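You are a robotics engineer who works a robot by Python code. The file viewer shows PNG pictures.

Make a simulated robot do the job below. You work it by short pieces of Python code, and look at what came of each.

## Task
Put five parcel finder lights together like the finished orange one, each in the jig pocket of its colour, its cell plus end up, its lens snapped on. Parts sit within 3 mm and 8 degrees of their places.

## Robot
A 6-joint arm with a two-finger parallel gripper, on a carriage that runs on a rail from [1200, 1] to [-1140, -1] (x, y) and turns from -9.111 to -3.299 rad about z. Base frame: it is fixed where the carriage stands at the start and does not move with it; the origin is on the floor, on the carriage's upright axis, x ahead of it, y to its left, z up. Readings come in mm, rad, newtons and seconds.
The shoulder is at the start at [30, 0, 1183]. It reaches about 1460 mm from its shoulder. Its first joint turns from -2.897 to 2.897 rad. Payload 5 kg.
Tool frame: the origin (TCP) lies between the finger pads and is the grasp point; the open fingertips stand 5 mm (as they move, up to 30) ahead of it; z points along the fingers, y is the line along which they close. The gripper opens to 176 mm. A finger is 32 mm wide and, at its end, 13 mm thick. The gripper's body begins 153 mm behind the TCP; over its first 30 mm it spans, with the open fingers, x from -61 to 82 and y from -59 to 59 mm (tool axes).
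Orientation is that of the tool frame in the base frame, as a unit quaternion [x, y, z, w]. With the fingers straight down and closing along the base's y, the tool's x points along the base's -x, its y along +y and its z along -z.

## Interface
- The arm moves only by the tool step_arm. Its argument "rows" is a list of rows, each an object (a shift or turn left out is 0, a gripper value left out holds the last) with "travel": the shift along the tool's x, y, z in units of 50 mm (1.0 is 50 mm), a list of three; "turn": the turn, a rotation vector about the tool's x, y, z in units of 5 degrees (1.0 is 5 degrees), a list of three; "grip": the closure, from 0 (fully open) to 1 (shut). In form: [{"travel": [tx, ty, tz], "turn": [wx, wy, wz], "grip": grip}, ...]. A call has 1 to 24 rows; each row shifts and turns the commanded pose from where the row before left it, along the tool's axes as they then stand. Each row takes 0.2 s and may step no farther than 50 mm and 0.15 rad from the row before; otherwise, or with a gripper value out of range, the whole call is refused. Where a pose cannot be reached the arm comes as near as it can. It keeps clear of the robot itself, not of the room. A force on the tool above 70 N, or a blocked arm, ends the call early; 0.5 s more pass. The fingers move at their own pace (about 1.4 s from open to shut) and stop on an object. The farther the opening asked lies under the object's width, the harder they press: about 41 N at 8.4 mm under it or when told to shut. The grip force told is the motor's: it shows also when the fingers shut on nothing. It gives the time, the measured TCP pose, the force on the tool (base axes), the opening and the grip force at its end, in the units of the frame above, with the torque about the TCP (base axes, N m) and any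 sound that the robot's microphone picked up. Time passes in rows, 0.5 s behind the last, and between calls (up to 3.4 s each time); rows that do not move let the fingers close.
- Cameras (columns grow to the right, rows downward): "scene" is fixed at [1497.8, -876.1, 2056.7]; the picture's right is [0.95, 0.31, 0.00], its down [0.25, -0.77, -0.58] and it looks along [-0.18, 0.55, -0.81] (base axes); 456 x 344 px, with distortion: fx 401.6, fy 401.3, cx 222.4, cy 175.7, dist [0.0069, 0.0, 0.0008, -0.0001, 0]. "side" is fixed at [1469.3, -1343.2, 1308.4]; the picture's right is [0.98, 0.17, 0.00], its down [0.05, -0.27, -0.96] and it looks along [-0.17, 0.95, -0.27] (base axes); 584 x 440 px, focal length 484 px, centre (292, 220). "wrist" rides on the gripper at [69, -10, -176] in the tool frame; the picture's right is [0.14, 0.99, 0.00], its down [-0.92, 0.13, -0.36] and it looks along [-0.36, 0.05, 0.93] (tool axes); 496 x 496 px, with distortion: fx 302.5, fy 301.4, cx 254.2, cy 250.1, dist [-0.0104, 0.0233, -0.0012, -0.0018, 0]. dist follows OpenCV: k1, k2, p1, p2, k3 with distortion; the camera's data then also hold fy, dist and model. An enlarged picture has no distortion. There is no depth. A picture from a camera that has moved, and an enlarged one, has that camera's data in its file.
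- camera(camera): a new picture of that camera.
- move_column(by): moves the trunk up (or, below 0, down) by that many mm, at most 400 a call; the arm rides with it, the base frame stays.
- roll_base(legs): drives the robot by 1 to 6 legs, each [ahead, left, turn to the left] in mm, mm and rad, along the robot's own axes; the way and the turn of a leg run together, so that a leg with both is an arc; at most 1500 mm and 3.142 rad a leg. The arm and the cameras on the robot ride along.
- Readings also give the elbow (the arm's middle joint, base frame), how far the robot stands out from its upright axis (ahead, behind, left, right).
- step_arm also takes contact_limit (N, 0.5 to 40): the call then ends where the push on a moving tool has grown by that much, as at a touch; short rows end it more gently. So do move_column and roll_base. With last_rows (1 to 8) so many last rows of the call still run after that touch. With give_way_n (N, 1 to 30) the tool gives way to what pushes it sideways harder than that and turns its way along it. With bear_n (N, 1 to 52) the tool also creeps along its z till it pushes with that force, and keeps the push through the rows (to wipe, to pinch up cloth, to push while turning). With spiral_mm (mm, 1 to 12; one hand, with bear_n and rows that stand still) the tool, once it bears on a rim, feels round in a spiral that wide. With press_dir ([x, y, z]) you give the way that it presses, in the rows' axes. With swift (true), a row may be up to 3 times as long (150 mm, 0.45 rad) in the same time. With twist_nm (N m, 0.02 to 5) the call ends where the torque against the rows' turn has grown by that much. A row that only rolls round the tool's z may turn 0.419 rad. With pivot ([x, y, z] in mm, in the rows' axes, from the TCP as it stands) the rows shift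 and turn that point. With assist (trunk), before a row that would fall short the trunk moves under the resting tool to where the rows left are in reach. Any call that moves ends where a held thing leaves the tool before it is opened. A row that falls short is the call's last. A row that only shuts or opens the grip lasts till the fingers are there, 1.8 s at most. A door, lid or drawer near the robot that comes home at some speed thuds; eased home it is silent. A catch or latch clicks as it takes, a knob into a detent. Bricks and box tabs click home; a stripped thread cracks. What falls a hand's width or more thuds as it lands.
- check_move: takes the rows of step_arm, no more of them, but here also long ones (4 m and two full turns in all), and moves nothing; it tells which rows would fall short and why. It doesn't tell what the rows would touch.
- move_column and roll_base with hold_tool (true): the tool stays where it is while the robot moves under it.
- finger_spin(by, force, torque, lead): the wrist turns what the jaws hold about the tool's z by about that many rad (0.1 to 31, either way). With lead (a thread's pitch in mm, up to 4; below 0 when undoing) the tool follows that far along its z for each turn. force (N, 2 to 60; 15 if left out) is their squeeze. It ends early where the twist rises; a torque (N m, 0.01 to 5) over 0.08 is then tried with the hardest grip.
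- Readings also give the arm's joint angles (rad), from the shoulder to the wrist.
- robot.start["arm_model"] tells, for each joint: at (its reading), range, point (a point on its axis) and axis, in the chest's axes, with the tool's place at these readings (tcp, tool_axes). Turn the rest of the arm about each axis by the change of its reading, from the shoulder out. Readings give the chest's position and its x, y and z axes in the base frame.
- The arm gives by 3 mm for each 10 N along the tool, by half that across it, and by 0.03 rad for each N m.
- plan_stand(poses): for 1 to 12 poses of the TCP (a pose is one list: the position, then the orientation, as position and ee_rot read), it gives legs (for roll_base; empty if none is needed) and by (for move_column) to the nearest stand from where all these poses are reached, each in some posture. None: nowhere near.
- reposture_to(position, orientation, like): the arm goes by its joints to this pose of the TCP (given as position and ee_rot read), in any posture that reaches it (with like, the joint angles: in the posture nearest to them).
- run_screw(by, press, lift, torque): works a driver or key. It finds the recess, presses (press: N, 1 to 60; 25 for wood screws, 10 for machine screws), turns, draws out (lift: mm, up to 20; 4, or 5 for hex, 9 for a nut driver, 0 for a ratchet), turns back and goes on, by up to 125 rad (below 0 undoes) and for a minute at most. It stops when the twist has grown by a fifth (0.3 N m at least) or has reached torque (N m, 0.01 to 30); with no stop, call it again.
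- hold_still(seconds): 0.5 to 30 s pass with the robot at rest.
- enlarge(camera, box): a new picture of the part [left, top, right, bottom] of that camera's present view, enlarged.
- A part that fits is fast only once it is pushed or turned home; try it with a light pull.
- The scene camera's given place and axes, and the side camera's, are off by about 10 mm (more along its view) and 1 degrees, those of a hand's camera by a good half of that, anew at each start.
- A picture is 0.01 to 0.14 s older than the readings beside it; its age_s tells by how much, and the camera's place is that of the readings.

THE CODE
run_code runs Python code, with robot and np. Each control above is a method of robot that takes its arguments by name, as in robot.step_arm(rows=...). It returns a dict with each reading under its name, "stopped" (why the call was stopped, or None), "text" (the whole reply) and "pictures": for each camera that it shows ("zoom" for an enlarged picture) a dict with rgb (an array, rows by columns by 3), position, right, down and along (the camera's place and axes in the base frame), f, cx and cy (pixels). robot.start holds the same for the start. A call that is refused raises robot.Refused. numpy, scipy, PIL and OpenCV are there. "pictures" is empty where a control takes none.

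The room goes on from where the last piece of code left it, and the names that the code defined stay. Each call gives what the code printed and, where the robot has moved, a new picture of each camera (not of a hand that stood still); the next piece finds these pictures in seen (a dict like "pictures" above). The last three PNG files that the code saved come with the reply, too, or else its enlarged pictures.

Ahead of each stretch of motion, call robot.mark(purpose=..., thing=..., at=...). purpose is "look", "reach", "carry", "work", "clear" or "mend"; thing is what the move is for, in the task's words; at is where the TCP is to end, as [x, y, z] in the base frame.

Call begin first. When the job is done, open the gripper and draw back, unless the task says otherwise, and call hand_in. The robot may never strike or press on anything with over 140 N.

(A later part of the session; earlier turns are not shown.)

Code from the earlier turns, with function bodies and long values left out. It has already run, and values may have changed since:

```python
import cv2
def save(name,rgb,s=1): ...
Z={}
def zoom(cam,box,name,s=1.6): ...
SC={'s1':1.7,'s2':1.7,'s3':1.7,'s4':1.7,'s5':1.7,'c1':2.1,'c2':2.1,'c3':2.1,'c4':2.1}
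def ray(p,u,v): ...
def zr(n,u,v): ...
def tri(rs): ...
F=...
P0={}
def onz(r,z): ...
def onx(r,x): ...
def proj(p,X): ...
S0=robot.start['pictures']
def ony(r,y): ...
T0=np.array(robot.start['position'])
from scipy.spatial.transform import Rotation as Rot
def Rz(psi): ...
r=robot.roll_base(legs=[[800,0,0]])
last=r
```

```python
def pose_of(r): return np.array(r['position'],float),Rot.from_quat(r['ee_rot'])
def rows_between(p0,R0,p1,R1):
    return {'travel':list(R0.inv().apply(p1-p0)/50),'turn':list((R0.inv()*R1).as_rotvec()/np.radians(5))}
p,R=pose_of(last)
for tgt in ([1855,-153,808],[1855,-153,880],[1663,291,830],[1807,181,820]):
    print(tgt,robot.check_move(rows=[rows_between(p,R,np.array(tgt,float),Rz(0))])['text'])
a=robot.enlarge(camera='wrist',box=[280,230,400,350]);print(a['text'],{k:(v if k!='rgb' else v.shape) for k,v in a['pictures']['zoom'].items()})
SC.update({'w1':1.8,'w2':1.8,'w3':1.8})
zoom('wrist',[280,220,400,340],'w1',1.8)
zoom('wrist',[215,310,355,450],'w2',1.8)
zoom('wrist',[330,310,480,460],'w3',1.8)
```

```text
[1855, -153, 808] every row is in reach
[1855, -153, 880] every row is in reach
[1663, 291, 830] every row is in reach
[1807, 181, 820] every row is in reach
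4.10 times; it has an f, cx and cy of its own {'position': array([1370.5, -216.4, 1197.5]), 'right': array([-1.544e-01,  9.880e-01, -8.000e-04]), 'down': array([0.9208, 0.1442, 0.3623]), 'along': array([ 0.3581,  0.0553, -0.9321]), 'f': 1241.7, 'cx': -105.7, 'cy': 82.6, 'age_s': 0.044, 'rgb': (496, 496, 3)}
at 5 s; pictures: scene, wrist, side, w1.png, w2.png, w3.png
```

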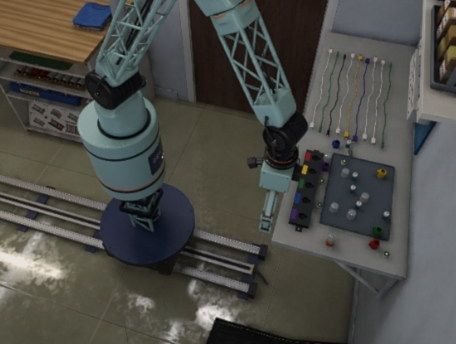

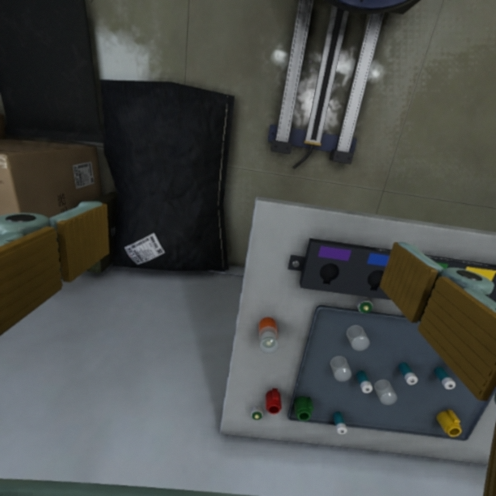

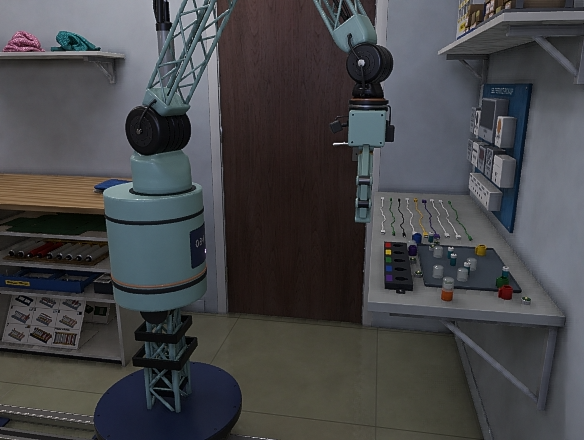

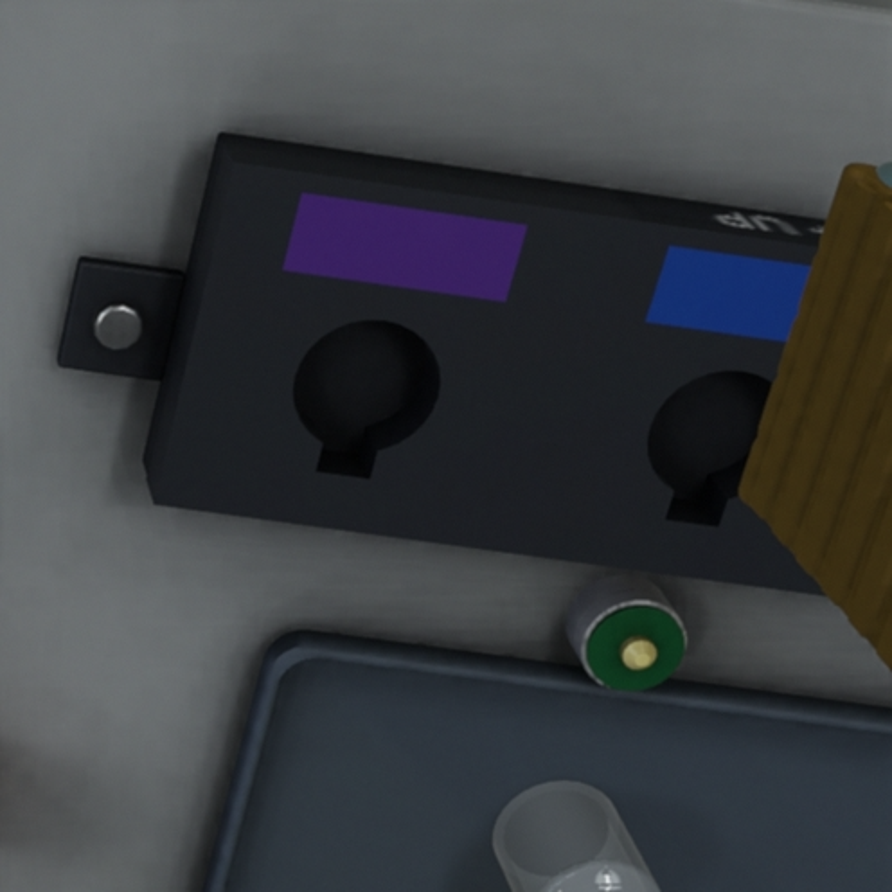

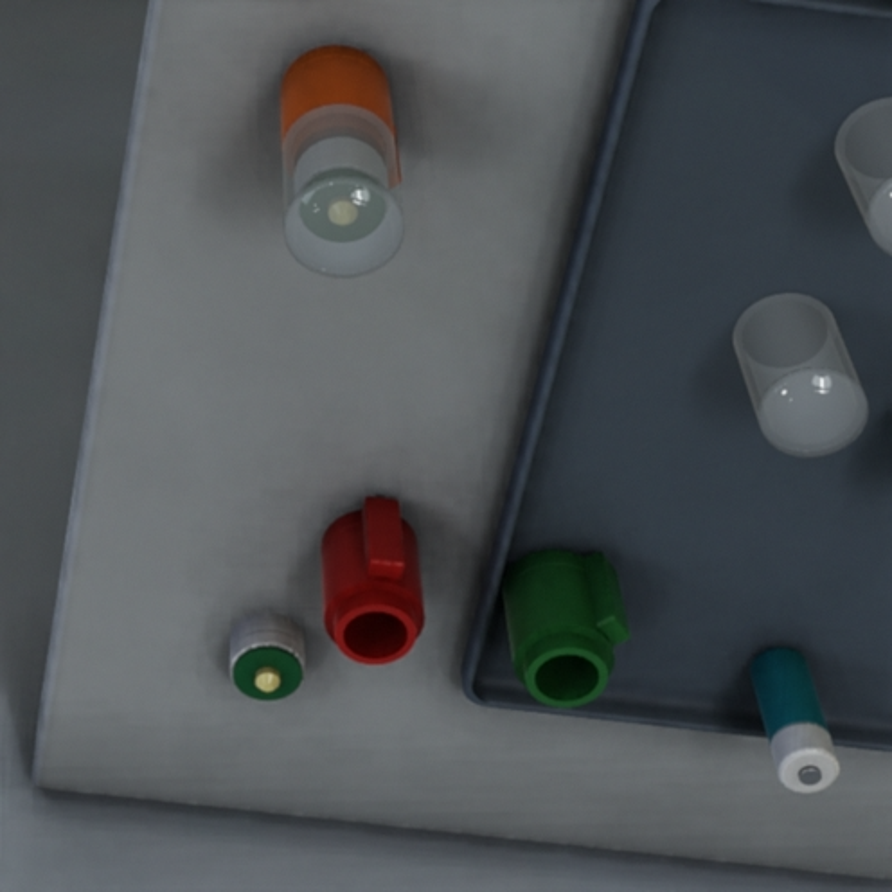

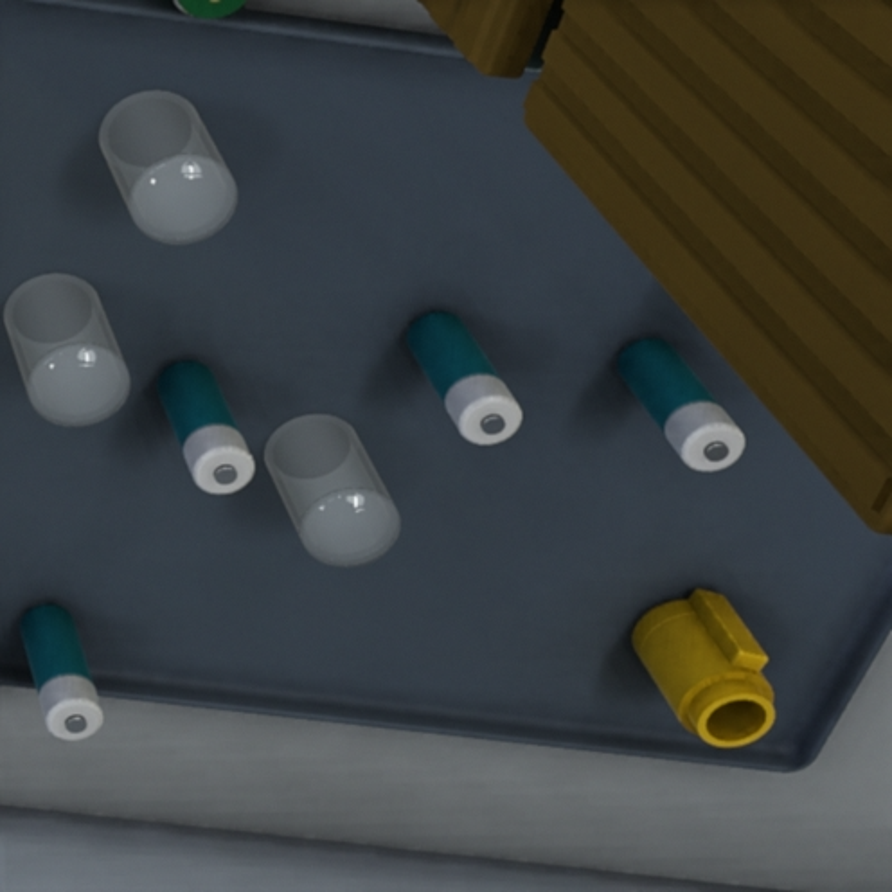

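```python
from scipy.optimize import least_squares
from scipy import ndimage as ndi
np.set_printoptions(suppress=True,linewidth=150,precision=2)
def camR(p): 
    M=np.stack([p['right'],p['down'],p['along']],1).astype(float)
    U,_,Vt=np.linalg.svd(M); return U@Vt
# nominal camera-in-tool, from the start (tool exactly down there)
w=S0['wrist']; 
Rct=Rz(0).as_matrix().T@camR(w); 
w1=Z['w1']; Rt1=camR(w1)@Rct.T
print(Rct, Rot.from_matrix(Rt1).as_quat()*1000)
print(Rz(0).inv().apply(w['position']-T0), Rt1.T@(w1['position']-np.array(last['position'])))
SC.update({'f1':1.8,'f2':1.8,'f3':1.7})
zoom('wrist',[40,195,130,285],'f1',1.8)
zoom('wrist',[370,235,460,325],'f2',1.8)
zoom('side',[320,160,418,234],'f3',1.7)
```

```text
[[ 0.14 -0.92 -0.36]
 [ 0.99  0.13  0.05]
 [-0.   -0.36  0.93]] [ -8.2  999.97  -0.67  -0.29]
[  69.9  -10.1 -176. ] [  70.07   -9.89 -176.05]
at 5 s; pictures: f1.png, f2.png, f3.png
```

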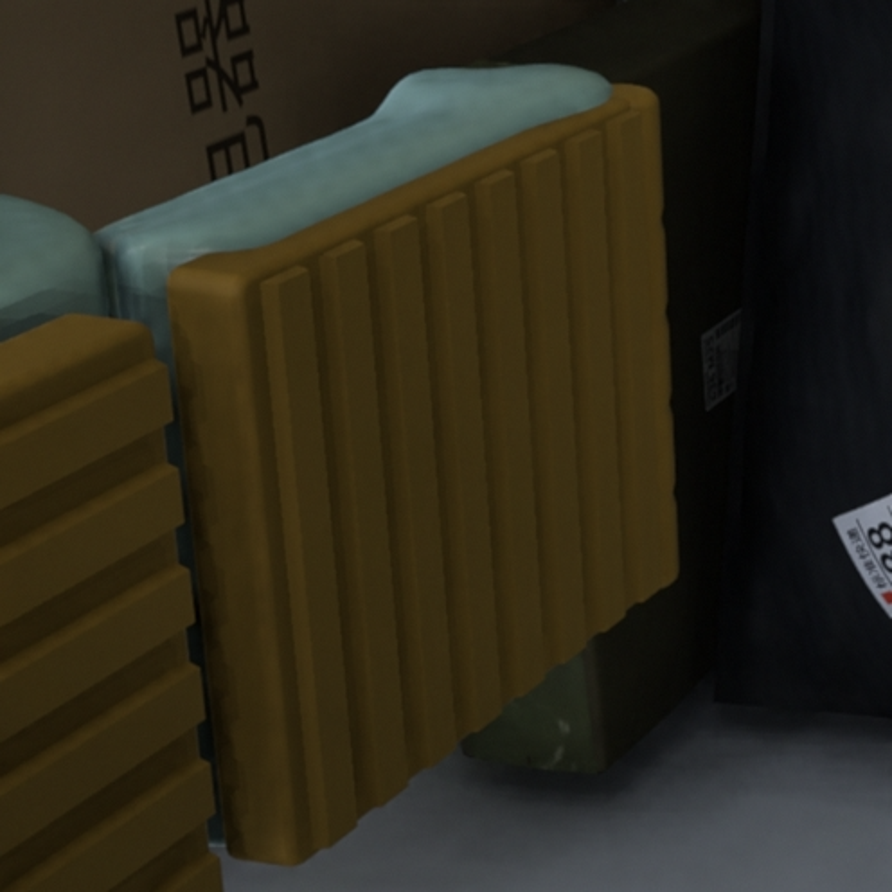

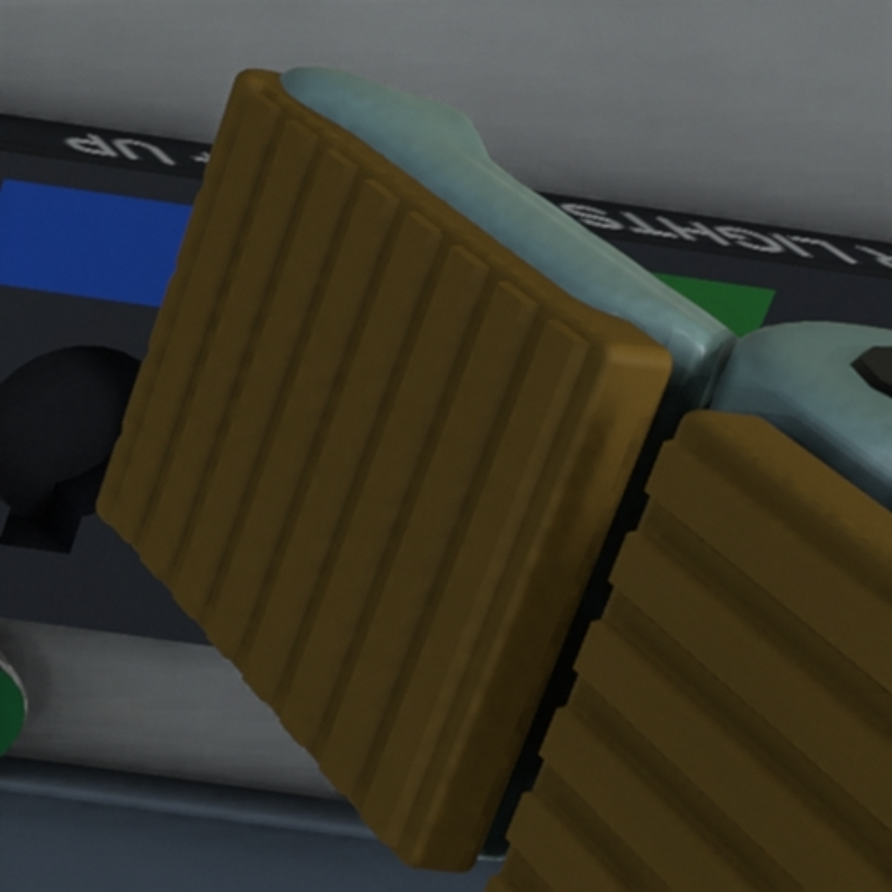

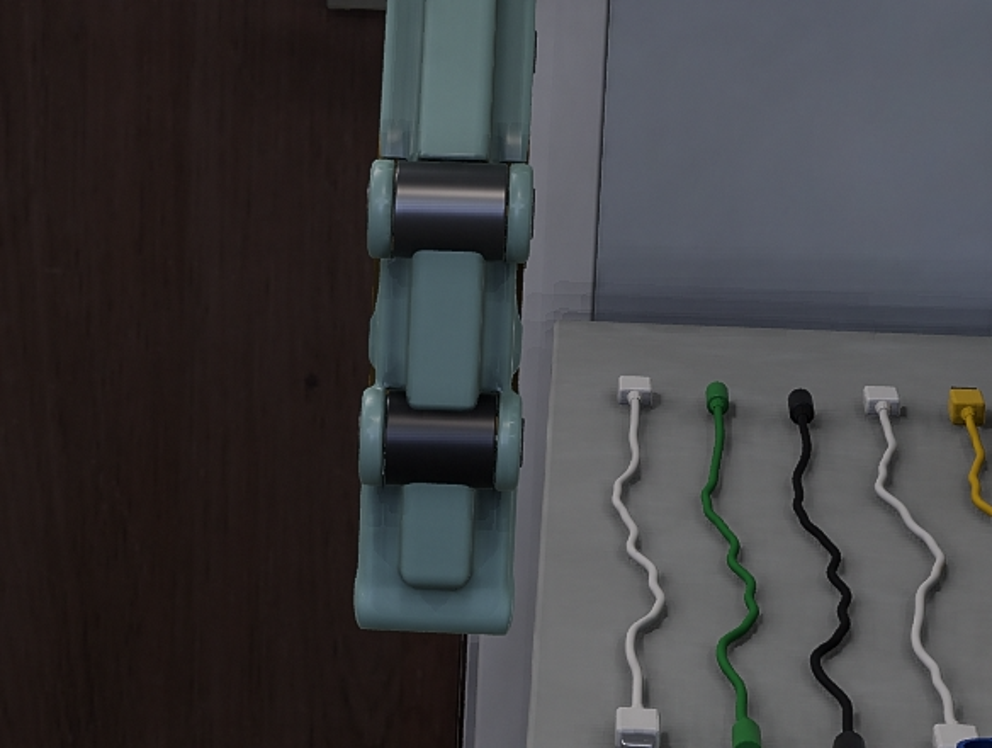

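```python
PCT=np.array([70.0,-10.0,-176.0])
CAL={'wrist':np.zeros(6),'scene':np.zeros(6),'side':np.zeros(6)}  # rotvec (rad, cam frame), shift (mm, cam frame)
def camname(p):
    if np.linalg.norm(np.array(p['position'])-S0['scene']['position'])<1: return 'scene'
    if np.linalg.norm(np.array(p['position'])-S0['side']['position'])<1: return 'side'
    return 'wrist'
OBS=[]  # dict(cam,pid,o,R,xy(normalised),pt,sig(normalised))
def addobs(p,u,v,pt,pid,sigpx=1.0):
    o={'cam':camname(p),'pid':pid if camname(p)=='wrist' else None,'o':np.array(p['position'],float),'R':camR(p),
       'xy':np.array([(u-p['cx'])/p['f'],(v-p['cy'])/p['f']]),'pt':pt,'sig':sigpx/p['f']}
    OBS.append(o); return o
def addz(n,u,v,pt,pid=1,sigpx=1.0):
    s=SC[n]; return addobs(Z[n],(u+.5)/s-.5,(v+.5)/s-.5,pt,pid,sigpx)
for k,fs in F.items():
    if k.startswith('dome'): continue
    for f in fs: addz(*f,k)
for n,k,u,v in [('w1','p_purple',366,386),('w1','screw',118,326),('w1','l4',639,653),('w1','jigcornerD',155,503),
  ('w2','orangeLED',342,212),('w2','h_red',376,634),('w2','h_green',567,677),('w2','l5',266,680),('w2','cE',809,773),
  ('w3','cD',225,473),('w3','cC',492,423),('w3','cB',716,451),('w3','h_yellow',735,719)]: addz(n,u,v,k)
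FOBS=[]
def addf(n,u,v,sx,sy,up):
    s=SC[n];p=Z[n];u=(u+.5)/s-.5;v=(v+.5)/s-.5
    FOBS.append((np.array([(u-p['cx'])/p['f'],(v-p['cy'])/p['f']]),sx,sy,up))
for a in [('f1',660,88,1,-1,0),('f1',680,582,-1,-1,0),('f1',245,275,1,-1,1),('f1',300,866,-1,-1,1),
          ('f2',238,70,1,1,0),('f2',95,512,-1,1,0),('f2',600,352,1,1,1),('f2',420,870,-1,1,1)]: addf(*a)
# finger tip in the side camera: fixed points (known from the robot's readings)
FIX={}
FIX['ft1']=np.array(last['position'])+Rt1@np.array([0,-99,5]); addz('f3',432,631,'ft1',sigpx=3)
FIX['ft0']=T0+Rz(0).apply([0,88,5]); addz('g1',448,583,'ft0',sigpx=3)
PT={k:v.copy() for k,v in P0.items()}
PN={}
FG=np.array([16,88.3,5,-36.])
def BA(verbose=True,usef=True):
    global FG
    pts=sorted({o['pt'] for o in OBS if o['pt'] not in FIX}); pi={k:i for i,k in enumerate(pts)}
    pids=sorted({o['pid'] for o in OBS if o['pid'] is not None}); qi={k:i for i,k in enumerate(pids)}
    cams=['wrist','scene','side']
    x0=np.concatenate([CAL[c] for c in cams]+[FG]+[PT[k] for k in pts]+[PN.get(k,np.zeros(6)) for k in pids])
    n=len(OBS); O=np.array([o['o'] for o in OBS]);Rr=np.array([o['R'] for o in OBS]);XY=np.array([o['xy'] for o in OBS]);SG=np.array([o['sig'] for o in OBS])
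    ci=np.array([cams.index(o['cam']) for o in OBS]); ii=np.array([pi.get(o['pt'],-1) for o in OBS]); jj=np.array([qi.get(o['pid'],-1) for o in OBS])
    fx=np.array([FIX.get(o['pt'],np.zeros(3)) for o in OBS]); Pi=np.array([PT[k] for k in pts])
    def res(x,split=False):
        C=x[:18].reshape(3,6);fg=x[18:22];P=x[22:22+3*len(pts)].reshape(-1,3);Q=np.vstack([x[22+3*len(pts):].reshape(-1,6),np.zeros(6)])
        X=np.where(ii[:,None]>=0,P[ii],fx)
        d=X-O-Q[jj,3:]; d=d-np.cross(Q[jj,:3],d)
        Xc=np.einsum('nji,nj->ni',Rr,d)-C[ci,3:]
        Xc=np.einsum('nji,nj->ni',Rot.from_rotvec(C[:,:3]).as_matrix()[ci],Xc)
        e=(Xc[:,:2]/Xc[:,2:]-XY)
        r=[(e/SG[:,None]).ravel()]
        Xt=np.array([[sx*fg[0],sy*fg[1],fg[3] if up else fg[2]] for _,sx,sy,up in FOBS])
        Xf=Rot.from_rotvec(C[0,:3]).inv().apply((Xt-PCT)@Rct-C[0,3:])
        ef=Xf[:,:2]/Xf[:,2:]-np.array([f[0] for f in FOBS])
        r.append((ef/0.002).ravel()*usef)
        r.append((fg-[16,88.3,5,-36])/[0.7,0.5,1.0,5])
        r.append((C/np.array([[.008]*3+[4]*3,[.014]*3+[8,8,14],[.014]*3+[8,8,14]])).ravel())
        r.append((Q[:-1]/np.array([.0005]*3+[.25]*3)).ravel())
        r.append(((P-Pi)/50).ravel())
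        if split: return e*Xc[:,2:],ef*Xf[:,2:]
        return np.concatenate(r)
    s=least_squares(res,x0,loss='soft_l1',f_scale=2,x_scale='jac')
    x=s.x
    for i,c in enumerate(cams): CAL[c]=x[6*i:6*i+6]
    FG=x[18:22]
    for k in pts: PT[k]=x[22+3*pi[k]:25+3*pi[k]]
    for k in pids: PN[k]=x[22+3*len(pts)+6*qi[k]:][:6]
    e,ef=res(x,True)
    for o,ee in zip(OBS,e): o['e']=ee
    if verbose:
        for i,c in enumerate(cams): print(c,np.degrees(CAL[c][:3]),CAL[c][3:],'rms mm',np.sqrt((e[ci==i]**2).mean()).round(2))
        print('FG',FG,'rms',np.sqrt((ef**2).mean()).round(2))
    return s
s=BA()
for k in sorted(PT): print(k,PT[k])
```

```text
wrist [ 0.19 -0.12  0.04] [2.78 2.73 4.13] rms mm 0.1
scene [ 0.79 -0.17  0.38] [  1.2   -2.25 -16.12] rms mm 0.18
side [ 0.1  -0.36  0.04] [ 4.31 -3.76  6.08] rms mm 0.34
FG [ 15.72  88.5    4.82 -37.35] rms 0.4
cA [1660.22  326.34  811.1 ]
cB [1703.72  159.89  815.15]
cC [1703.82   95.81  815.43]
cD [1732.31   29.3   815.41]
cE [1832.4    13.07  815.15]
dome1 [1591.26  194.68  812.03]
dome2 [1669.62  138.71  813.81]
dome3 [1651.74  -29.58  813.97]
dome4 [1715.4   -39.76  813.51]
dome5 [1753.66   47.67  813.34]
h_blue [1613.97  314.52  806.87]
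h_green [1811.08  -59.24  811.91]
h_purple [1589.27  180.07  807.64]
h_red [1807.79 -112.38  808.4 ]
h_yellow [1805.67  209.84  810.92]
jigcornerA [1500.35  243.8   796.14]
jigcornerB [1573.4   244.11  796.02]
jigcornerC [1500.89 -113.38  796.03]
jigcornerD [1574.37 -113.2   796.58]
jigcornerDb [1574.31 -112.43  778.42]
l1 [1674.53  287.64  791.01]
l2 [1657.06  228.68  795.29]
l3 [1586.62  106.63  791.78]
l4 [1595.88   -5.    791.6 ]
l5 [1849.62 -135.83  790.92]
orangeLED [1657.1  -148.59  827.29]
p_blue [1541.84   -6.21  796.9 ]
p_green [1542.13   65.91  796.51]
p_purple [1542.44  -77.73  796.95]
p_red [1542.    208.76  796.27]
p_yellow [1542.3   137.15  796.35]
screw [1542.68 -125.58  784.1 ]
at 5 s; pictures: none, as the robot has not moved
```

```python
from scipy.interpolate import PchipInterpolator
LOG=[]
def psi_of(R):
    v=R.apply([0,1,0]); return np.degrees(np.arctan2(-v[0],v[1]))
CUR={'psi':0.94,'w':176.0}
def unwrap(psi): return psi+360*np.round((CUR['psi']-psi)/360)
def gr(w): return float(np.clip(1-w/176,0,1))
def toolpose():
    "tool pose as read (rotation at the finer resolution of the wrist picture's axes when there is one)"
    p=np.array(last['position'],float); R=Rot.from_quat(last['ee_rot'])
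    w=last.get('pictures',{}).get('wrist')
    if w is not None: R=Rot.from_matrix(camR(w)@Rct.T)
    return p,R
def plan(wps,w=None,wspan=(0,1),vmax=42,amax=8.3,n=None,start=None,ramp=0.25,tilt=None):
    "wps: [x,y,z,psi]; a smooth path through them with eased ends"
    p,R=start if start else toolpose(); ps=unwrap(psi_of(R))
    W=np.array([[*p,ps]]+[list(q) for q in wps],float)
    d=np.maximum(np.linalg.norm(np.diff(W[:,:3],axis=0),axis=1)/vmax,np.abs(np.diff(W[:,3]))/amax)+1e-6
    s=np.r_[0,np.cumsum(d)]
    f=PchipInterpolator(s,W) if len(W)>2 else (lambda t: W[0]+np.outer(t/s[-1],W[1]-W[0]))
    t=np.linspace(0,s[-1],600);D=f(t)
    c=np.r_[0,np.cumsum(np.maximum(np.linalg.norm(np.diff(D[:,:3],axis=0),axis=1)/vmax,np.abs(np.diff(D[:,3]))/amax)+1e-9)]
    N=n or max(2,int(np.ceil(c[-1]+1.0)))
    wt=np.ones(N)
    if N>=3: wt[0]=wt[-1]=0.5
    if N>=5 and c[-1]<N-2: wt[0]=wt[-1]=0.3;wt[1]=wt[-2]=0.7
    u=np.cumsum(wt)/wt.sum(); Q=f(np.interp(u*c[-1],c,t))
    E0=(R*Rz(ps).inv()).as_rotvec(); E1=np.zeros(3) if tilt is None else np.array(tilt,float)
    rows=[];pp,RR=p,R
    for i,q in enumerate(Q):
        R1=Rot.from_rotvec(E0+(E1-E0)*u[i])*Rz(q[3]); row=rows_between(pp,RR,q[:3],R1); pp,RR=q[:3],R1
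        if w is not None:
            k=np.clip(((i+1)/N-wspan[0])/(wspan[1]-wspan[0]),0,1)
            if k>0: row['grip']=gr(CUR['w']+(w-CUR['w'])*k)
        rows.append(row)
    return rows,Q
def show(r):
    print('t',r['time'],'pos',r['position'],'psi %.2f'%psi_of(Rot.from_quat(r['ee_rot'])),'F',r['wrist_force'],'M',r['moment'],'w',r['grip_width'],'gf',r['grip_force'],'stop',r['stopped'],'j',r['joint angles'])
    known=('time','position','ee_rot','wrist_force','moment','grip_width','grip_force','joint angles','elbow','trunk','robot x','stands out','chest')
    ex=[l for l in r['text'].split('\n') if not l.startswith(known)]
    if ex: print('   ',ex)
def step(rows,**k):
    global last
    r=robot.step_arm(rows=rows,**k); last=r; LOG.append(r)
    CUR['psi']=unwrap(psi_of(Rot.from_quat(r['ee_rot'])))
    g=[x['grip'] for x in rows if 'grip' in x]
    if g: CUR['w']=176*(1-g[-1])
    show(r); return r
def go(wps,w=None,wspan=(0,1),kw={},**k):
    rows,Q=plan(wps,w,wspan,**k)
    assert len(rows)<=24,len(rows)
    CUR['psi']=Q[-1,3]
    r=step(rows,**kw); print('   err',np.array(r['position'])-Q[-1,:3],'%.2f'%(CUR['psi']-Q[-1,3]),len(rows),'rows'); return r
# keep full-detail pictures of this pose for calibration
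def truecam(p,pid=None):
    c=CAL[camname(p)];R=camR(p);o=np.array(p['position'],float)+R@c[3:];R=R@Rot.from_rotvec(c[:3]).as_matrix()
    if pid in PN and camname(p)=='wrist': o=o+PN[pid][3:];R=Rot.from_rotvec(PN[pid][:3]).as_matrix()@R
    q=dict(p);q.update(position=o,right=R[:,0],down=R[:,1],along=R[:,2]);return q
V={}
def shot(cam,X,size=None,base=None,mm=70):
    base=base or (S0[cam] if cam!='wrist' else robot.camera(camera='wrist')['pictures']['wrist'])
    q=truecam(base);u,v=proj(q,X)[0];H,W=base['rgb'].shape[:2]
    dep=(np.array(X)-q['position'])@q['along']
    if dep<30 or not(8<u<W-8 and 8<v<H-8): return None
    size=size or max(W/6,mm*base['f']/dep)
    h=size*H/W
    l=np.clip(u-size/2,0,W-size);t=np.clip(v-h/2,0,H-h)
    return robot.enlarge(camera=cam,box=[float(l),float(t),float(l+size),float(t+h)])['pictures']['zoom']
import time
t0=time.time()
CALPTS=[k for k in PT if k[:2] in('p_','h_') or k[0] in 'cl']
bw=robot.camera(camera='wrist')['pictures']['wrist']
for k in CALPTS:
    for cam in ('scene','side'): V[cam,k]=shot(cam,PT[k])
    V[1,k]=shot('wrist',PT[k],base=bw)
print(time.time()-t0, bw['position'],Z['w1']['position'])
robot.mark(purpose='reach',thing='red housing',at=[1808,-112,820])
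r=go([[1640,-150,935,3]],w=42)
```

```text
36.83137512207031 [1370.5 -216.4 1197.5] [1370.5 -216.4 1197.5]
t 6.6 pos [1641.7, -150.4, 934.4] psi 2.86 F [1.2, 0.6, -0.9] M [-0.01, -0.02, 0.01] w 42.0 gf 0.6 stop None j [0.199, 0.796, 0.0, 1.667, -0.002, 0.688, -0.232]
    ["joints allow a turn about the tool's z of: [3.142, -2.793]"]
   err [ 1.7 -0.4 -0.6] -0.14 7 rows
at 7 s; pictures: scene, wrist, side, 084_zoom.png, 085_zoom.png, 086_zoom.png
```

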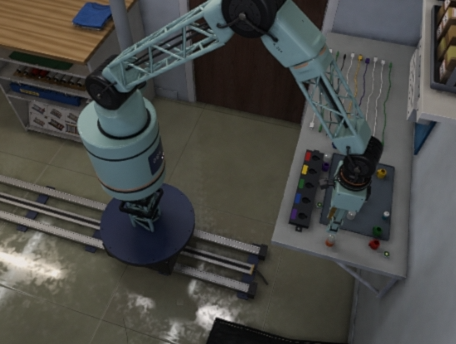

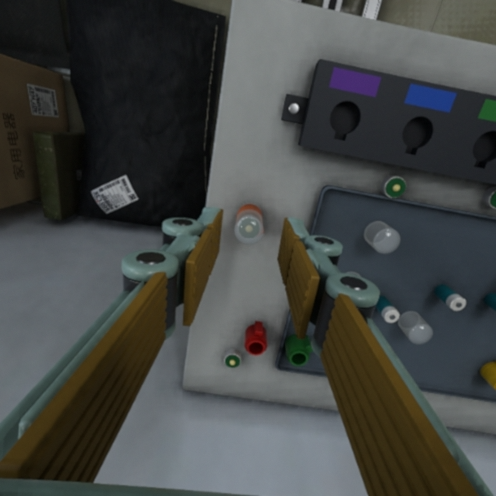

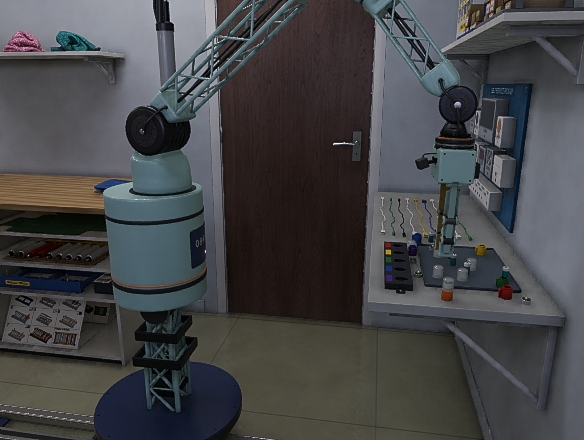

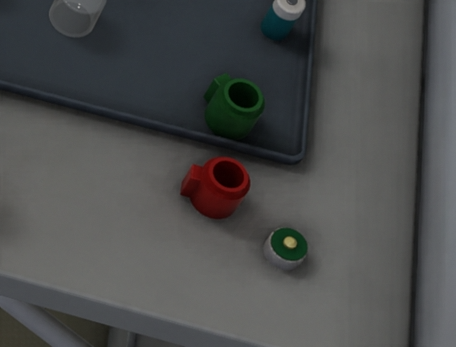

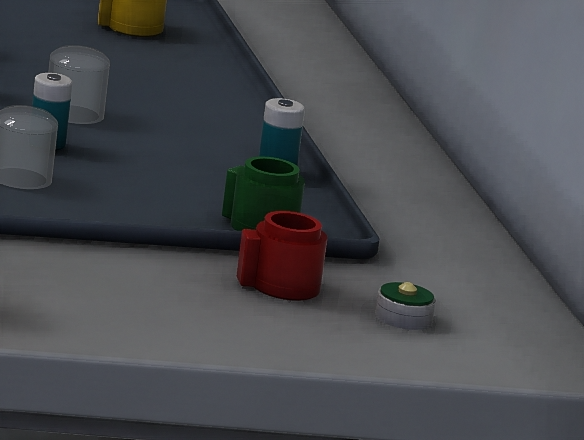

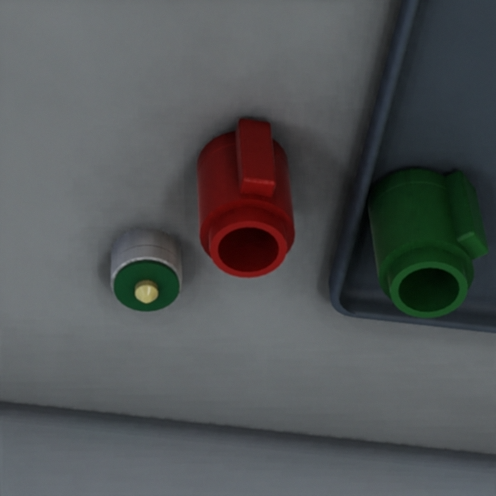

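```python
def samp(p,q,X):
    uv=proj(q,X.reshape(-1,3)); im=p['rgb'].astype(np.float32)
    out=np.stack([ndi.map_coordinates(im[...,c],[uv[:,1],uv[:,0]],order=1,cval=np.nan) for c in range(3)],-1)
    return out.reshape(X.shape[:-1]+(3,))
def rect(p,C,half=25,res=8,pid=None):
    "top view on the plane z=C[2]; x right, y up"
    g=np.arange(-half*res,half*res)/res+.5/res
    X=np.stack([C[0]+g[None,:]+0*g[:,None],C[1]-g[:,None]+0*g[None,:],np.full((len(g),len(g)),C[2])],-1)
    return np.nan_to_num(samp(p,truecam(p,pid),X)).astype(np.uint8)
def chan(I,kind):
    if kind=='green': return I[...,1]-0.5*(I[...,0]+I[...,2])
    if kind=='max': return I.max(-1)
    if kind=='min': return I.min(-1)
    return I.mean(-1)
def fitcirc(p,C,r,sign,kind='gray',pid=None,angs=None,search=(3,1.2,0.8),fixr=False):
    "sign +1: brighter outside. Returns centre on plane z, radius, rms, share of inliers"
    q=truecam(p,pid);C=np.array(C,float);a=np.radians(np.arange(0,360,4) if angs is None else np.array(angs))
    U=np.stack([np.cos(a),np.sin(a),0*a],-1)
    px=((C-q['position'])@q['along'])/q['f']
    for sr in search:
        t=np.arange(-sr-1.5,sr+1.5,0.05)
        I=0
        for da in (-1.3,0,1.3):
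            Ud=np.stack([np.cos(a+np.radians(da)),np.sin(a+np.radians(da)),0*a],-1)
            I=I+chan(samp(p,q,C+Ud[:,None,:]*(r+t)[None,:,None]),kind)/3
        G=ndi.gaussian_filter1d(np.nan_to_num(I),max(0.15,0.6*px)/0.05,axis=1,order=1)
        G=np.abs(G) if sign==0 else sign*G
        G[:,np.abs(t)>sr]=-1e9
        k=G.argmax(1);g=G.max(1);ok=(g>0.25*np.percentile(g,70))&np.isfinite(I).all(1)&(g>0)
        if ok.sum()<8: return None
        E=(C+U*(r+t[k])[:,None])[ok,:2]
        f=lambda x: np.r_[np.linalg.norm(E-x[:2],axis=1)-x[2],(x[2]-r)*(100 if fixr else 0)]
        s=least_squares(f,[C[0],C[1],r],loss='cauchy',f_scale=max(0.08,sr/8));C[:2]=s.x[:2];r=s.x[2]
    e=f(s.x)[:-1];inl=np.abs(e)<0.35
    return C,r,np.sqrt((e[inl]**2).mean()) if inl.any() else 9,inl.sum()/len(a)
TYP={'p':(15.2,1,'gray',np.arange(32,330,4)),'h':(9.2,1,'max',None),'c':(8.7,-1,'min',None),'l':(10.3,-1,'green',None)}
def sheet(tiles,name,cols=5):
    h,w=tiles[0].shape[:2];rows=(len(tiles)+cols-1)//cols;S=np.zeros((rows*h,cols*w,3),np.uint8)
    for i,t in enumerate(tiles): S[i//cols*h:(i//cols+1)*h,i%cols*w:(i%cols+1)*w]=t
    save(name,S)
def tile(p,C,r,label,pid=None,half=20,res=5,gain=1.5):
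    T=np.clip(rect(p,C,half,res,pid)*gain,0,255).astype(np.uint8).copy();c=half*res-.5
    for a in np.radians(np.arange(0,360,15)): cv2.circle(T,(int(round(c+r*res*np.cos(a))),int(round(c+r*res*np.sin(a)))),0,(255,0,255),-1)
    cv2.putText(T,label,(2,12),0,.42,(255,255,0),1);return T
KEYS=[k for k in PT if k[:2] in('p_','h_') or k[0] in 'cl']
bw=robot.camera(camera='wrist')['pictures']['wrist']
for k in KEYS: V[2,k]=shot('wrist',PT[k],base=bw)
# the circles lie a little under the features picked by hand
for k in KEYS: PT['o'+k]=PT[k]-[0,0,{'c':1,'l':2.5}.get(k[0],0)]
MEAS={}
def measure(view,keys,name,search=(3,1.2,0.8)):
    tiles=[]
    for k in keys:
        p=V.get((view,k))
        if p is None: continue
        r,sg,kind,angs=TYP[k[0]];pid=view if isinstance(view,int) else None
        o=fitcirc(p,PT['o'+k],r,sg,kind,pid,angs,search=search)
        if o is None: continue
        MEAS[view,k]=(proj(truecam(p,pid),o[0])[0],o[1],o[2],o[3])
        print(view,k,'d',(o[0]-PT['o'+k])[:2],'r %.2f rms %.2f inl %.2f'%o[1:]); tiles.append(tile(p,o[0],o[1],k,pid))
    sheet(tiles,name)
measure(2,KEYS,'m2.png');measure(1,KEYS,'m1.png');measure('scene',KEYS,'ms.png',search=(1.5,1,0.8))
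```

```text
2 p_green d [1.95 2.8 ] r 14.48 rms 0.03 inl 0.56
2 p_blue d [2.3  2.28] r 14.48 rms 0.04 inl 1.00
2 p_purple d [1.77 1.46] r 14.49 rms 0.04 inl 1.00
2 cC d [ 4.16 -1.71] r 12.88 rms 0.19 inl 0.23
2 cD d [-0.65 -3.16] r 8.33 rms 0.08 inl 0.58
2 cE d [ 1.12 -0.73] r 8.72 rms 0.19 inl 0.44
2 l4 d [2.53 2.32] r 10.21 rms 0.06 inl 1.00
2 l5 d [4.62 1.1 ] r 10.20 rms 0.10 inl 0.89
2 h_green d [4.14 1.21] r 8.79 rms 0.03 inl 1.00
2 h_red d [4.02 0.8 ] r 8.79 rms 0.03 inl 1.00
1 p_yellow d [-0.25 -1.16] r 15.05 rms 0.19 inl 0.23
1 p_green d [1.19 2.22] r 14.88 rms 0.17 inl 0.33
1 p_blue d [0.63 0.45] r 14.32 rms 0.05 inl 0.60
1 p_purple d [0.31 0.16] r 14.37 rms 0.03 inl 1.00
1 cB d [0.15 0.18] r 8.50 rms 0.09 inl 0.86
1 cC d [0.11 0.31] r 8.48 rms 0.10 inl 0.90
1 cD d [0.22 0.15] r 8.52 rms 0.09 inl 0.92
1 cE d [0.31 0.45] r 8.46 rms 0.10 inl 0.98
1 l3 d [ 0.11 -2.21] r 10.69 rms 0.15 inl 0.48
1 l4 d [0.64 0.61] r 10.16 rms 0.07 inl 1.00
1 l5 d [0.93 0.57] r 10.15 rms 0.12 inl 0.90
1 h_yellow d [0.56 0.6 ] r 8.71 rms 0.06 inl 1.00
1 h_green d [0.36 0.07] r 8.69 rms 0.04 inl 1.00
1 h_red d [0.41 0.05] r 8.71 rms 0.04 inl 1.00
scene p_red d [-0.07 -0.49] r 14.27 rms 0.08 inl 1.00
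scene p_yellow d [-0.23 -0.4 ] r 14.28 rms 0.07 inl 1.00
scene p_green d [ 0.09 -0.76] r 14.26 rms 0.06 inl 1.00
scene p_blue d [ 0.53 -0.41] r 14.27 rms 0.08 inl 1.00
scene p_purple d [ 0.07 -0.42] r 14.27 rms 0.06 inl 1.00
scene cA d [-0.24 -0.96] r 8.34 rms 0.14 inl 0.98
scene cB d [-0.36 -0.81] r 8.46 rms 0.11 inl 0.93
scene cC d [-0.33 -0.59] r 8.45 rms 0.11 inl 0.92
scene cD d [-0.19 -0.4 ] r 8.42 rms 0.08 inl 0.92
scene cE d [0.24 0.18] r 8.43 rms 0.09 inl 0.90
scene l1 d [0.28 0.56] r 9.93 rms 0.11 inl 1.00
scene l2 d [-0.13  0.74] r 10.08 rms 0.15 inl 0.96
scene l3 d [0.23 0.26] r 10.05 rms 0.11 inl 0.99
scene l4 d [ 0.23 -0.17] r 10.03 rms 0.10 inl 1.00
scene l5 d [0.46 0.67] r 10.06 rms 0.10 inl 1.00
scene h_blue d [-0.18 -1.46] r 8.58 rms 0.07 inl 1.00
scene h_purple d [ 0.48 -1.04] r 8.63 rms 0.06 inl 1.00
scene h_yellow d [-0.02 -0.19] r 8.62 rms 0.06 inl 1.00
scene h_green d [0.08 0.02] r 8.67 rms 0.04 inl 1.00
scene h_red d [ 0.22 -0.23] r 8.66 rms 0.03 inl 1.00
at 7 s; pictures: m2.png, m1.png, ms.png
```

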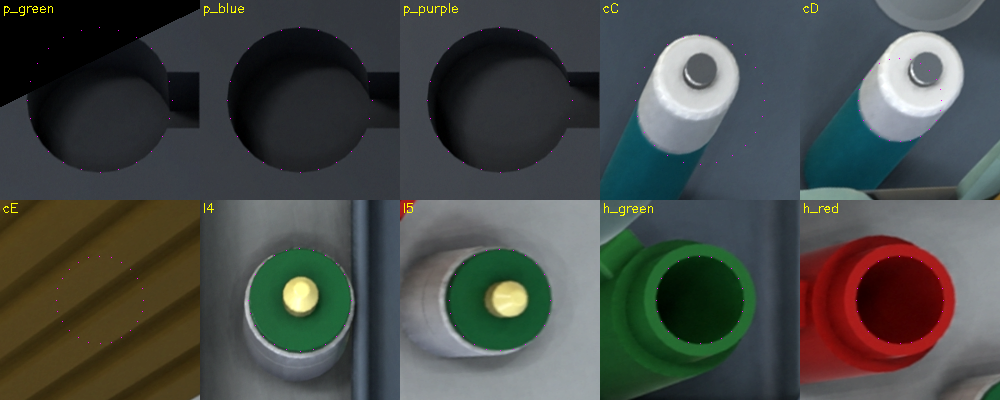

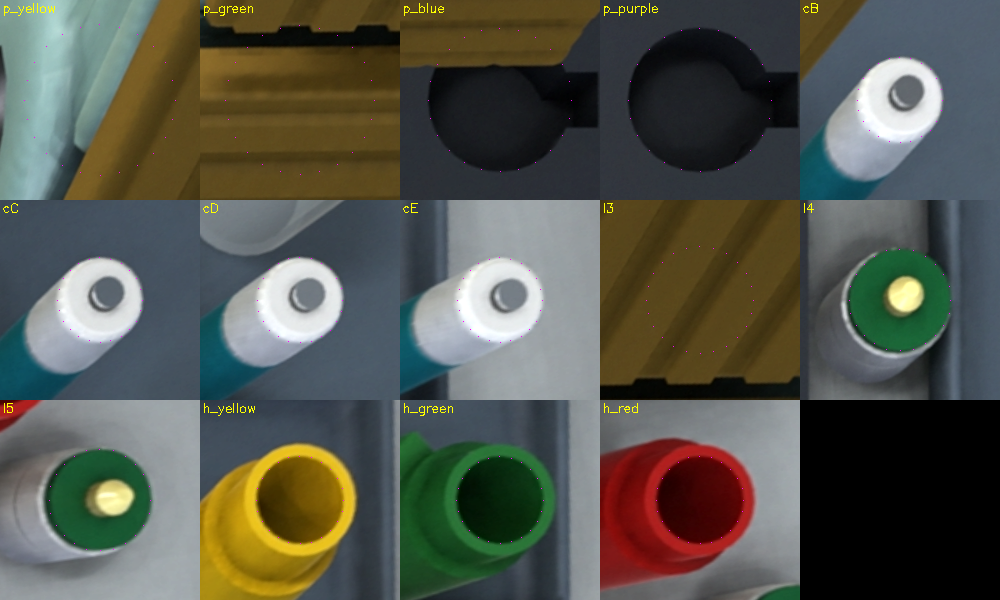

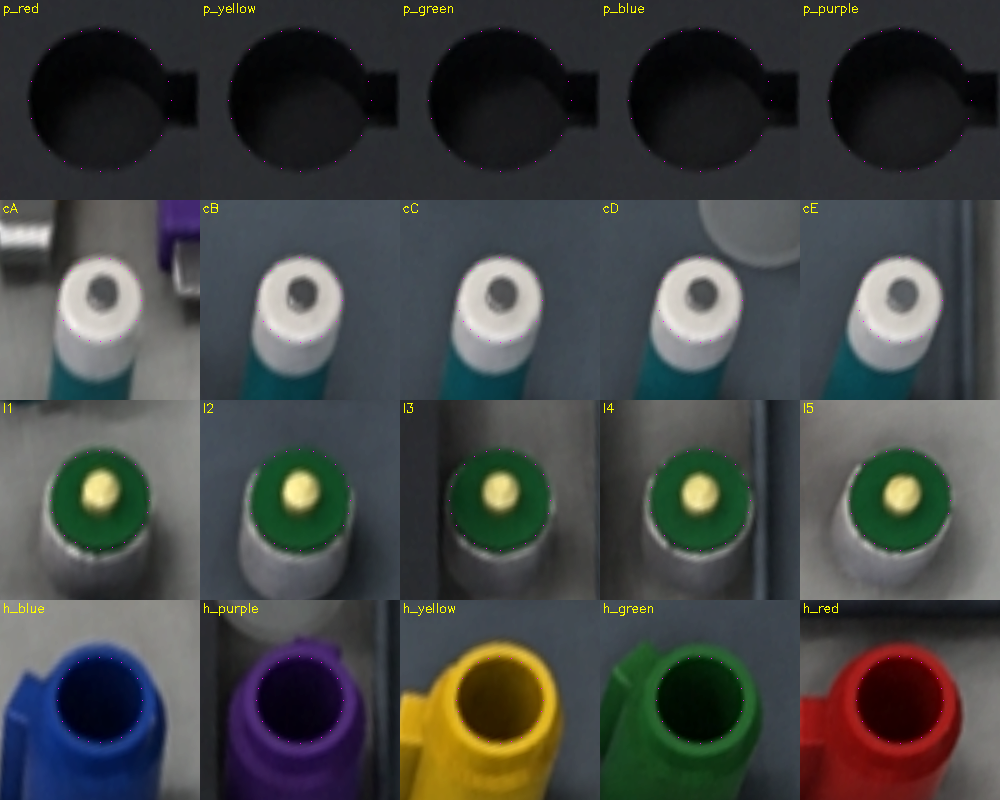

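```python
measure('side',KEYS,'msd.png',search=(2.5,1.5,1.2))
OBS_hand=list(OBS)
def rebuild(bad=()):
    OBS.clear()
    OBS.extend([o for o in OBS_hand if o['pt'] in ('ft0','ft1','screw','orangeLED')])
    for (view,k),(uv,r,rms,inl) in MEAS.items():
        if (view,k) in bad or inl<(0.8 if view!='side' else 0.55): continue
        p=V[view,k]; addobs(p,uv[0],uv[1],'o'+k.split('#')[0],view if isinstance(view,int) else None,sigpx=0.35 if not isinstance(view,int) else 0.5)
GROUPS=[['op_red','op_yellow','op_green','op_blue','op_purple'],['oh_blue','oh_purple','oh_red'],['oh_yellow','oh_green'],['ocB','ocC','ocD','ocE'],['ol1','ol3','ol4','ol5']]
def BA(verbose=True,usef=1.0):
    global FG
    pts=sorted({o['pt'] for o in OBS if o['pt'] not in FIX}); pi={k:i for i,k in enumerate(pts)}
    pids=sorted({o['pid'] for o in OBS if o['pid'] is not None}); qi={k:i for i,k in enumerate(pids)}
    cams=['wrist','scene','side']
    x0=np.concatenate([CAL[c] for c in cams]+[FG]+[PT[k] for k in pts]+[PN.get(k,np.zeros(6)) for k in pids])
    O=np.array([o['o'] for o in OBS]);Rr=np.array([o['R'] for o in OBS]);XY=np.array([o['xy'] for o in OBS]);SG=np.array([o['sig'] for o in OBS])
    ci=np.array([cams.index(o['cam']) for o in OBS]); ii=np.array([pi.get(o['pt'],-1) for o in OBS]); jj=np.array([qi.get(o['pid'],-1) for o in OBS])
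    fx=np.array([FIX.get(o['pt'],np.zeros(3)) for o in OBS]); Pi=np.array([PT[k] for k in pts])
    gs=[[pi[k] for k in g if k in pi] for g in GROUPS]
    def res(x,split=False):
        C=x[:18].reshape(3,6);fg=x[18:22];P=x[22:22+3*len(pts)].reshape(-1,3);Q=np.vstack([x[22+3*len(pts):].reshape(-1,6),np.zeros(6)])
        X=np.where(ii[:,None]>=0,P[ii],fx)
        d=X-O-Q[jj,3:]; d=d-np.cross(Q[jj,:3],d)
        Xc=np.einsum('nji,nj->ni',Rr,d)-C[ci,3:]
        Xc=np.einsum('nji,nj->ni',Rot.from_rotvec(C[:,:3]).as_matrix()[ci],Xc)
        e=(Xc[:,:2]/Xc[:,2:]-XY)
        r=[(e/SG[:,None]).ravel()]
        Xt=np.array([[sx*fg[0],sy*fg[1],fg[3] if up else fg[2]] for _,sx,sy,up in FOBS])
        Xf=Rot.from_rotvec(C[0,:3]).inv().apply((Xt-PCT)@Rct-C[0,3:])
        ef=Xf[:,:2]/Xf[:,2:]-np.array([f[0] for f in FOBS])
        r.append((ef/0.003).ravel()*usef)
        r.append((fg-[16,88.3,5,-36])/[0.7,0.7,1.0,5])
        r.append((C/np.array([[.008]*3+[4]*3,[.014]*3+[8,8,14],[.014]*3+[8,8,14]])).ravel())
        r.append((Q[:-1]/np.array([.0006]*3+[.3]*3)).ravel())
        r.append(((P-Pi)/50).ravel())
        for g in gs: r.append((P[g,2]-P[g,2].mean())/0.1)
        r.append((np.diff(P[gs[0],:2],2,axis=0)/0.1).ravel())
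        if split: return e*Xc[:,2:],ef*Xf[:,2:]
        return np.concatenate(r)
    s=least_squares(res,x0,loss='soft_l1',f_scale=1.5,x_scale='jac')
    x=s.x
    for i,c in enumerate(cams): CAL[c]=x[6*i:6*i+6]
    FG=x[18:22]
    for k in pts: PT[k]=x[22+3*pi[k]:25+3*pi[k]]
    for k in pids: PN[k]=x[22+3*len(pts)+6*qi[k]:][:6]
    e,ef=res(x,True)
    for o,ee in zip(OBS,e): o['e']=ee
    s.cov=np.linalg.pinv(s.jac.T@s.jac);sd=np.sqrt(np.diag(s.cov))
    if verbose:
        for i,c in enumerate(cams): print(c,np.degrees(CAL[c][:3]),CAL[c][3:],'rms mm',np.sqrt((e[ci==i]**2).mean()).round(2))
        print('FG',FG,'rms',np.sqrt((ef**2).mean()).round(2),'sd of a pocket',sd[22+3*pi['op_blue']:][:3])
        print('big',[(o['cam'],o['pid'],o['pt'],o['e'].round(1)) for o in OBS if np.abs(o['e']).max()>0.45])
        for k in pids[-6:]: print('pose',k,PN[k][:3]*1000,PN[k][3:])
    return s
rebuild();s=BA()
for k in KEYS: print(k,PT['o'+k])
```

```text
side p_red d [-0.28 -0.06] r 14.30 rms 0.15 inl 0.85
side p_yellow d [-0.38  0.22] r 14.26 rms 0.14 inl 0.77
side p_green d [ 0.   -0.14] r 14.29 rms 0.15 inl 0.92
side p_blue d [ 0.42 -0.26] r 14.28 rms 0.15 inl 0.96
side p_purple d [ 0.11 -0.06] r 14.27 rms 0.14 inl 0.89
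side cA d [-0.36 -0.34] r 8.51 rms 0.19 inl 0.52
side cB d [-0.55 -0.24] r 8.65 rms 0.18 inl 0.41
side cC d [-0.2  -0.17] r 8.59 rms 0.19 inl 0.32
side cD d [-0.4   0.08] r 8.53 rms 0.19 inl 0.49
side cE d [-0.13  0.19] r 8.54 rms 0.17 inl 0.50
side l1 d [0.07 0.76] r 10.02 rms 0.18 inl 0.50
side l2 d [-0.32  1.17] r 10.18 rms 0.19 inl 0.43
side l3 d [0.02 0.61] r 10.10 rms 0.17 inl 0.62
side l4 d [0.2  0.93] r 10.23 rms 0.18 inl 0.70
side l5 d [0.47 1.09] r 10.33 rms 0.17 inl 0.49
side h_blue d [-0.34  2.31] r 9.70 rms 0.16 inl 0.36
side h_purple d [0.36 0.29] r 8.66 rms 0.14 inl 0.80
side h_yellow d [-0.17  0.32] r 8.68 rms 0.15 inl 0.83
side h_green d [-0.03 -0.16] r 8.71 rms 0.12 inl 0.92
side h_red d [ 0.12 -0.91] r 8.72 rms 0.14 inl 0.94
wrist [-0.28 -0.01  0.05] [2.33 1.26 4.24] rms mm 0.04
scene [0.92 0.05 0.24] [ -3.67  -0.09 -24.81] rms mm 0.1
side [ 0.22 -0.2  -0.24] [ 0.88 -1.4  -0.73] rms mm 0.2
FG [ 15.78  88.56   4.9  -37.05] rms 0.48 sd of a pocket [0.67 0.58 1.13]
big [('scene', None, 'screw', array([0.2, 0.6])), ('side', None, 'ft0', array([ 0.8, -0.6]))]
pose 1 [ 0.26 -0.3  -0.65] [0.15 0.07 0.19]
pose 2 [-0.22  0.18  0.61] [-0.16 -0.05 -0.2 ]
p_red [1544.66  212.09  797.55]
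p_yellow [1544.77  139.95  797.55]
p_green [1544.88   67.81  797.55]
p_blue [1545.     -4.32  797.55]
p_purple [1545.15  -76.45  797.54]
cA [1663.36  329.09  813.16]
cB [1707.08  162.3   816.11]
cC [1707.19   98.13  816.11]
cD [1735.93   31.2   816.1 ]
cE [1837.12   15.5   816.1 ]
l1 [1678.47  292.62  790.42]
l2 [1660.23  231.99  796.09]
l3 [1589.82  109.98  790.43]
l4 [1599.07   -3.15  790.42]
l5 [1854.58 -134.15  790.42]
h_blue [1616.89  316.69  809.72]
h_purple [1592.69  182.    809.72]
h_yellow [1809.97  212.96  813.77]
h_green [1815.39  -57.72  813.78]
h_red [1812.4  -111.1   809.73]
at 7 s; pictures: msd.png
```

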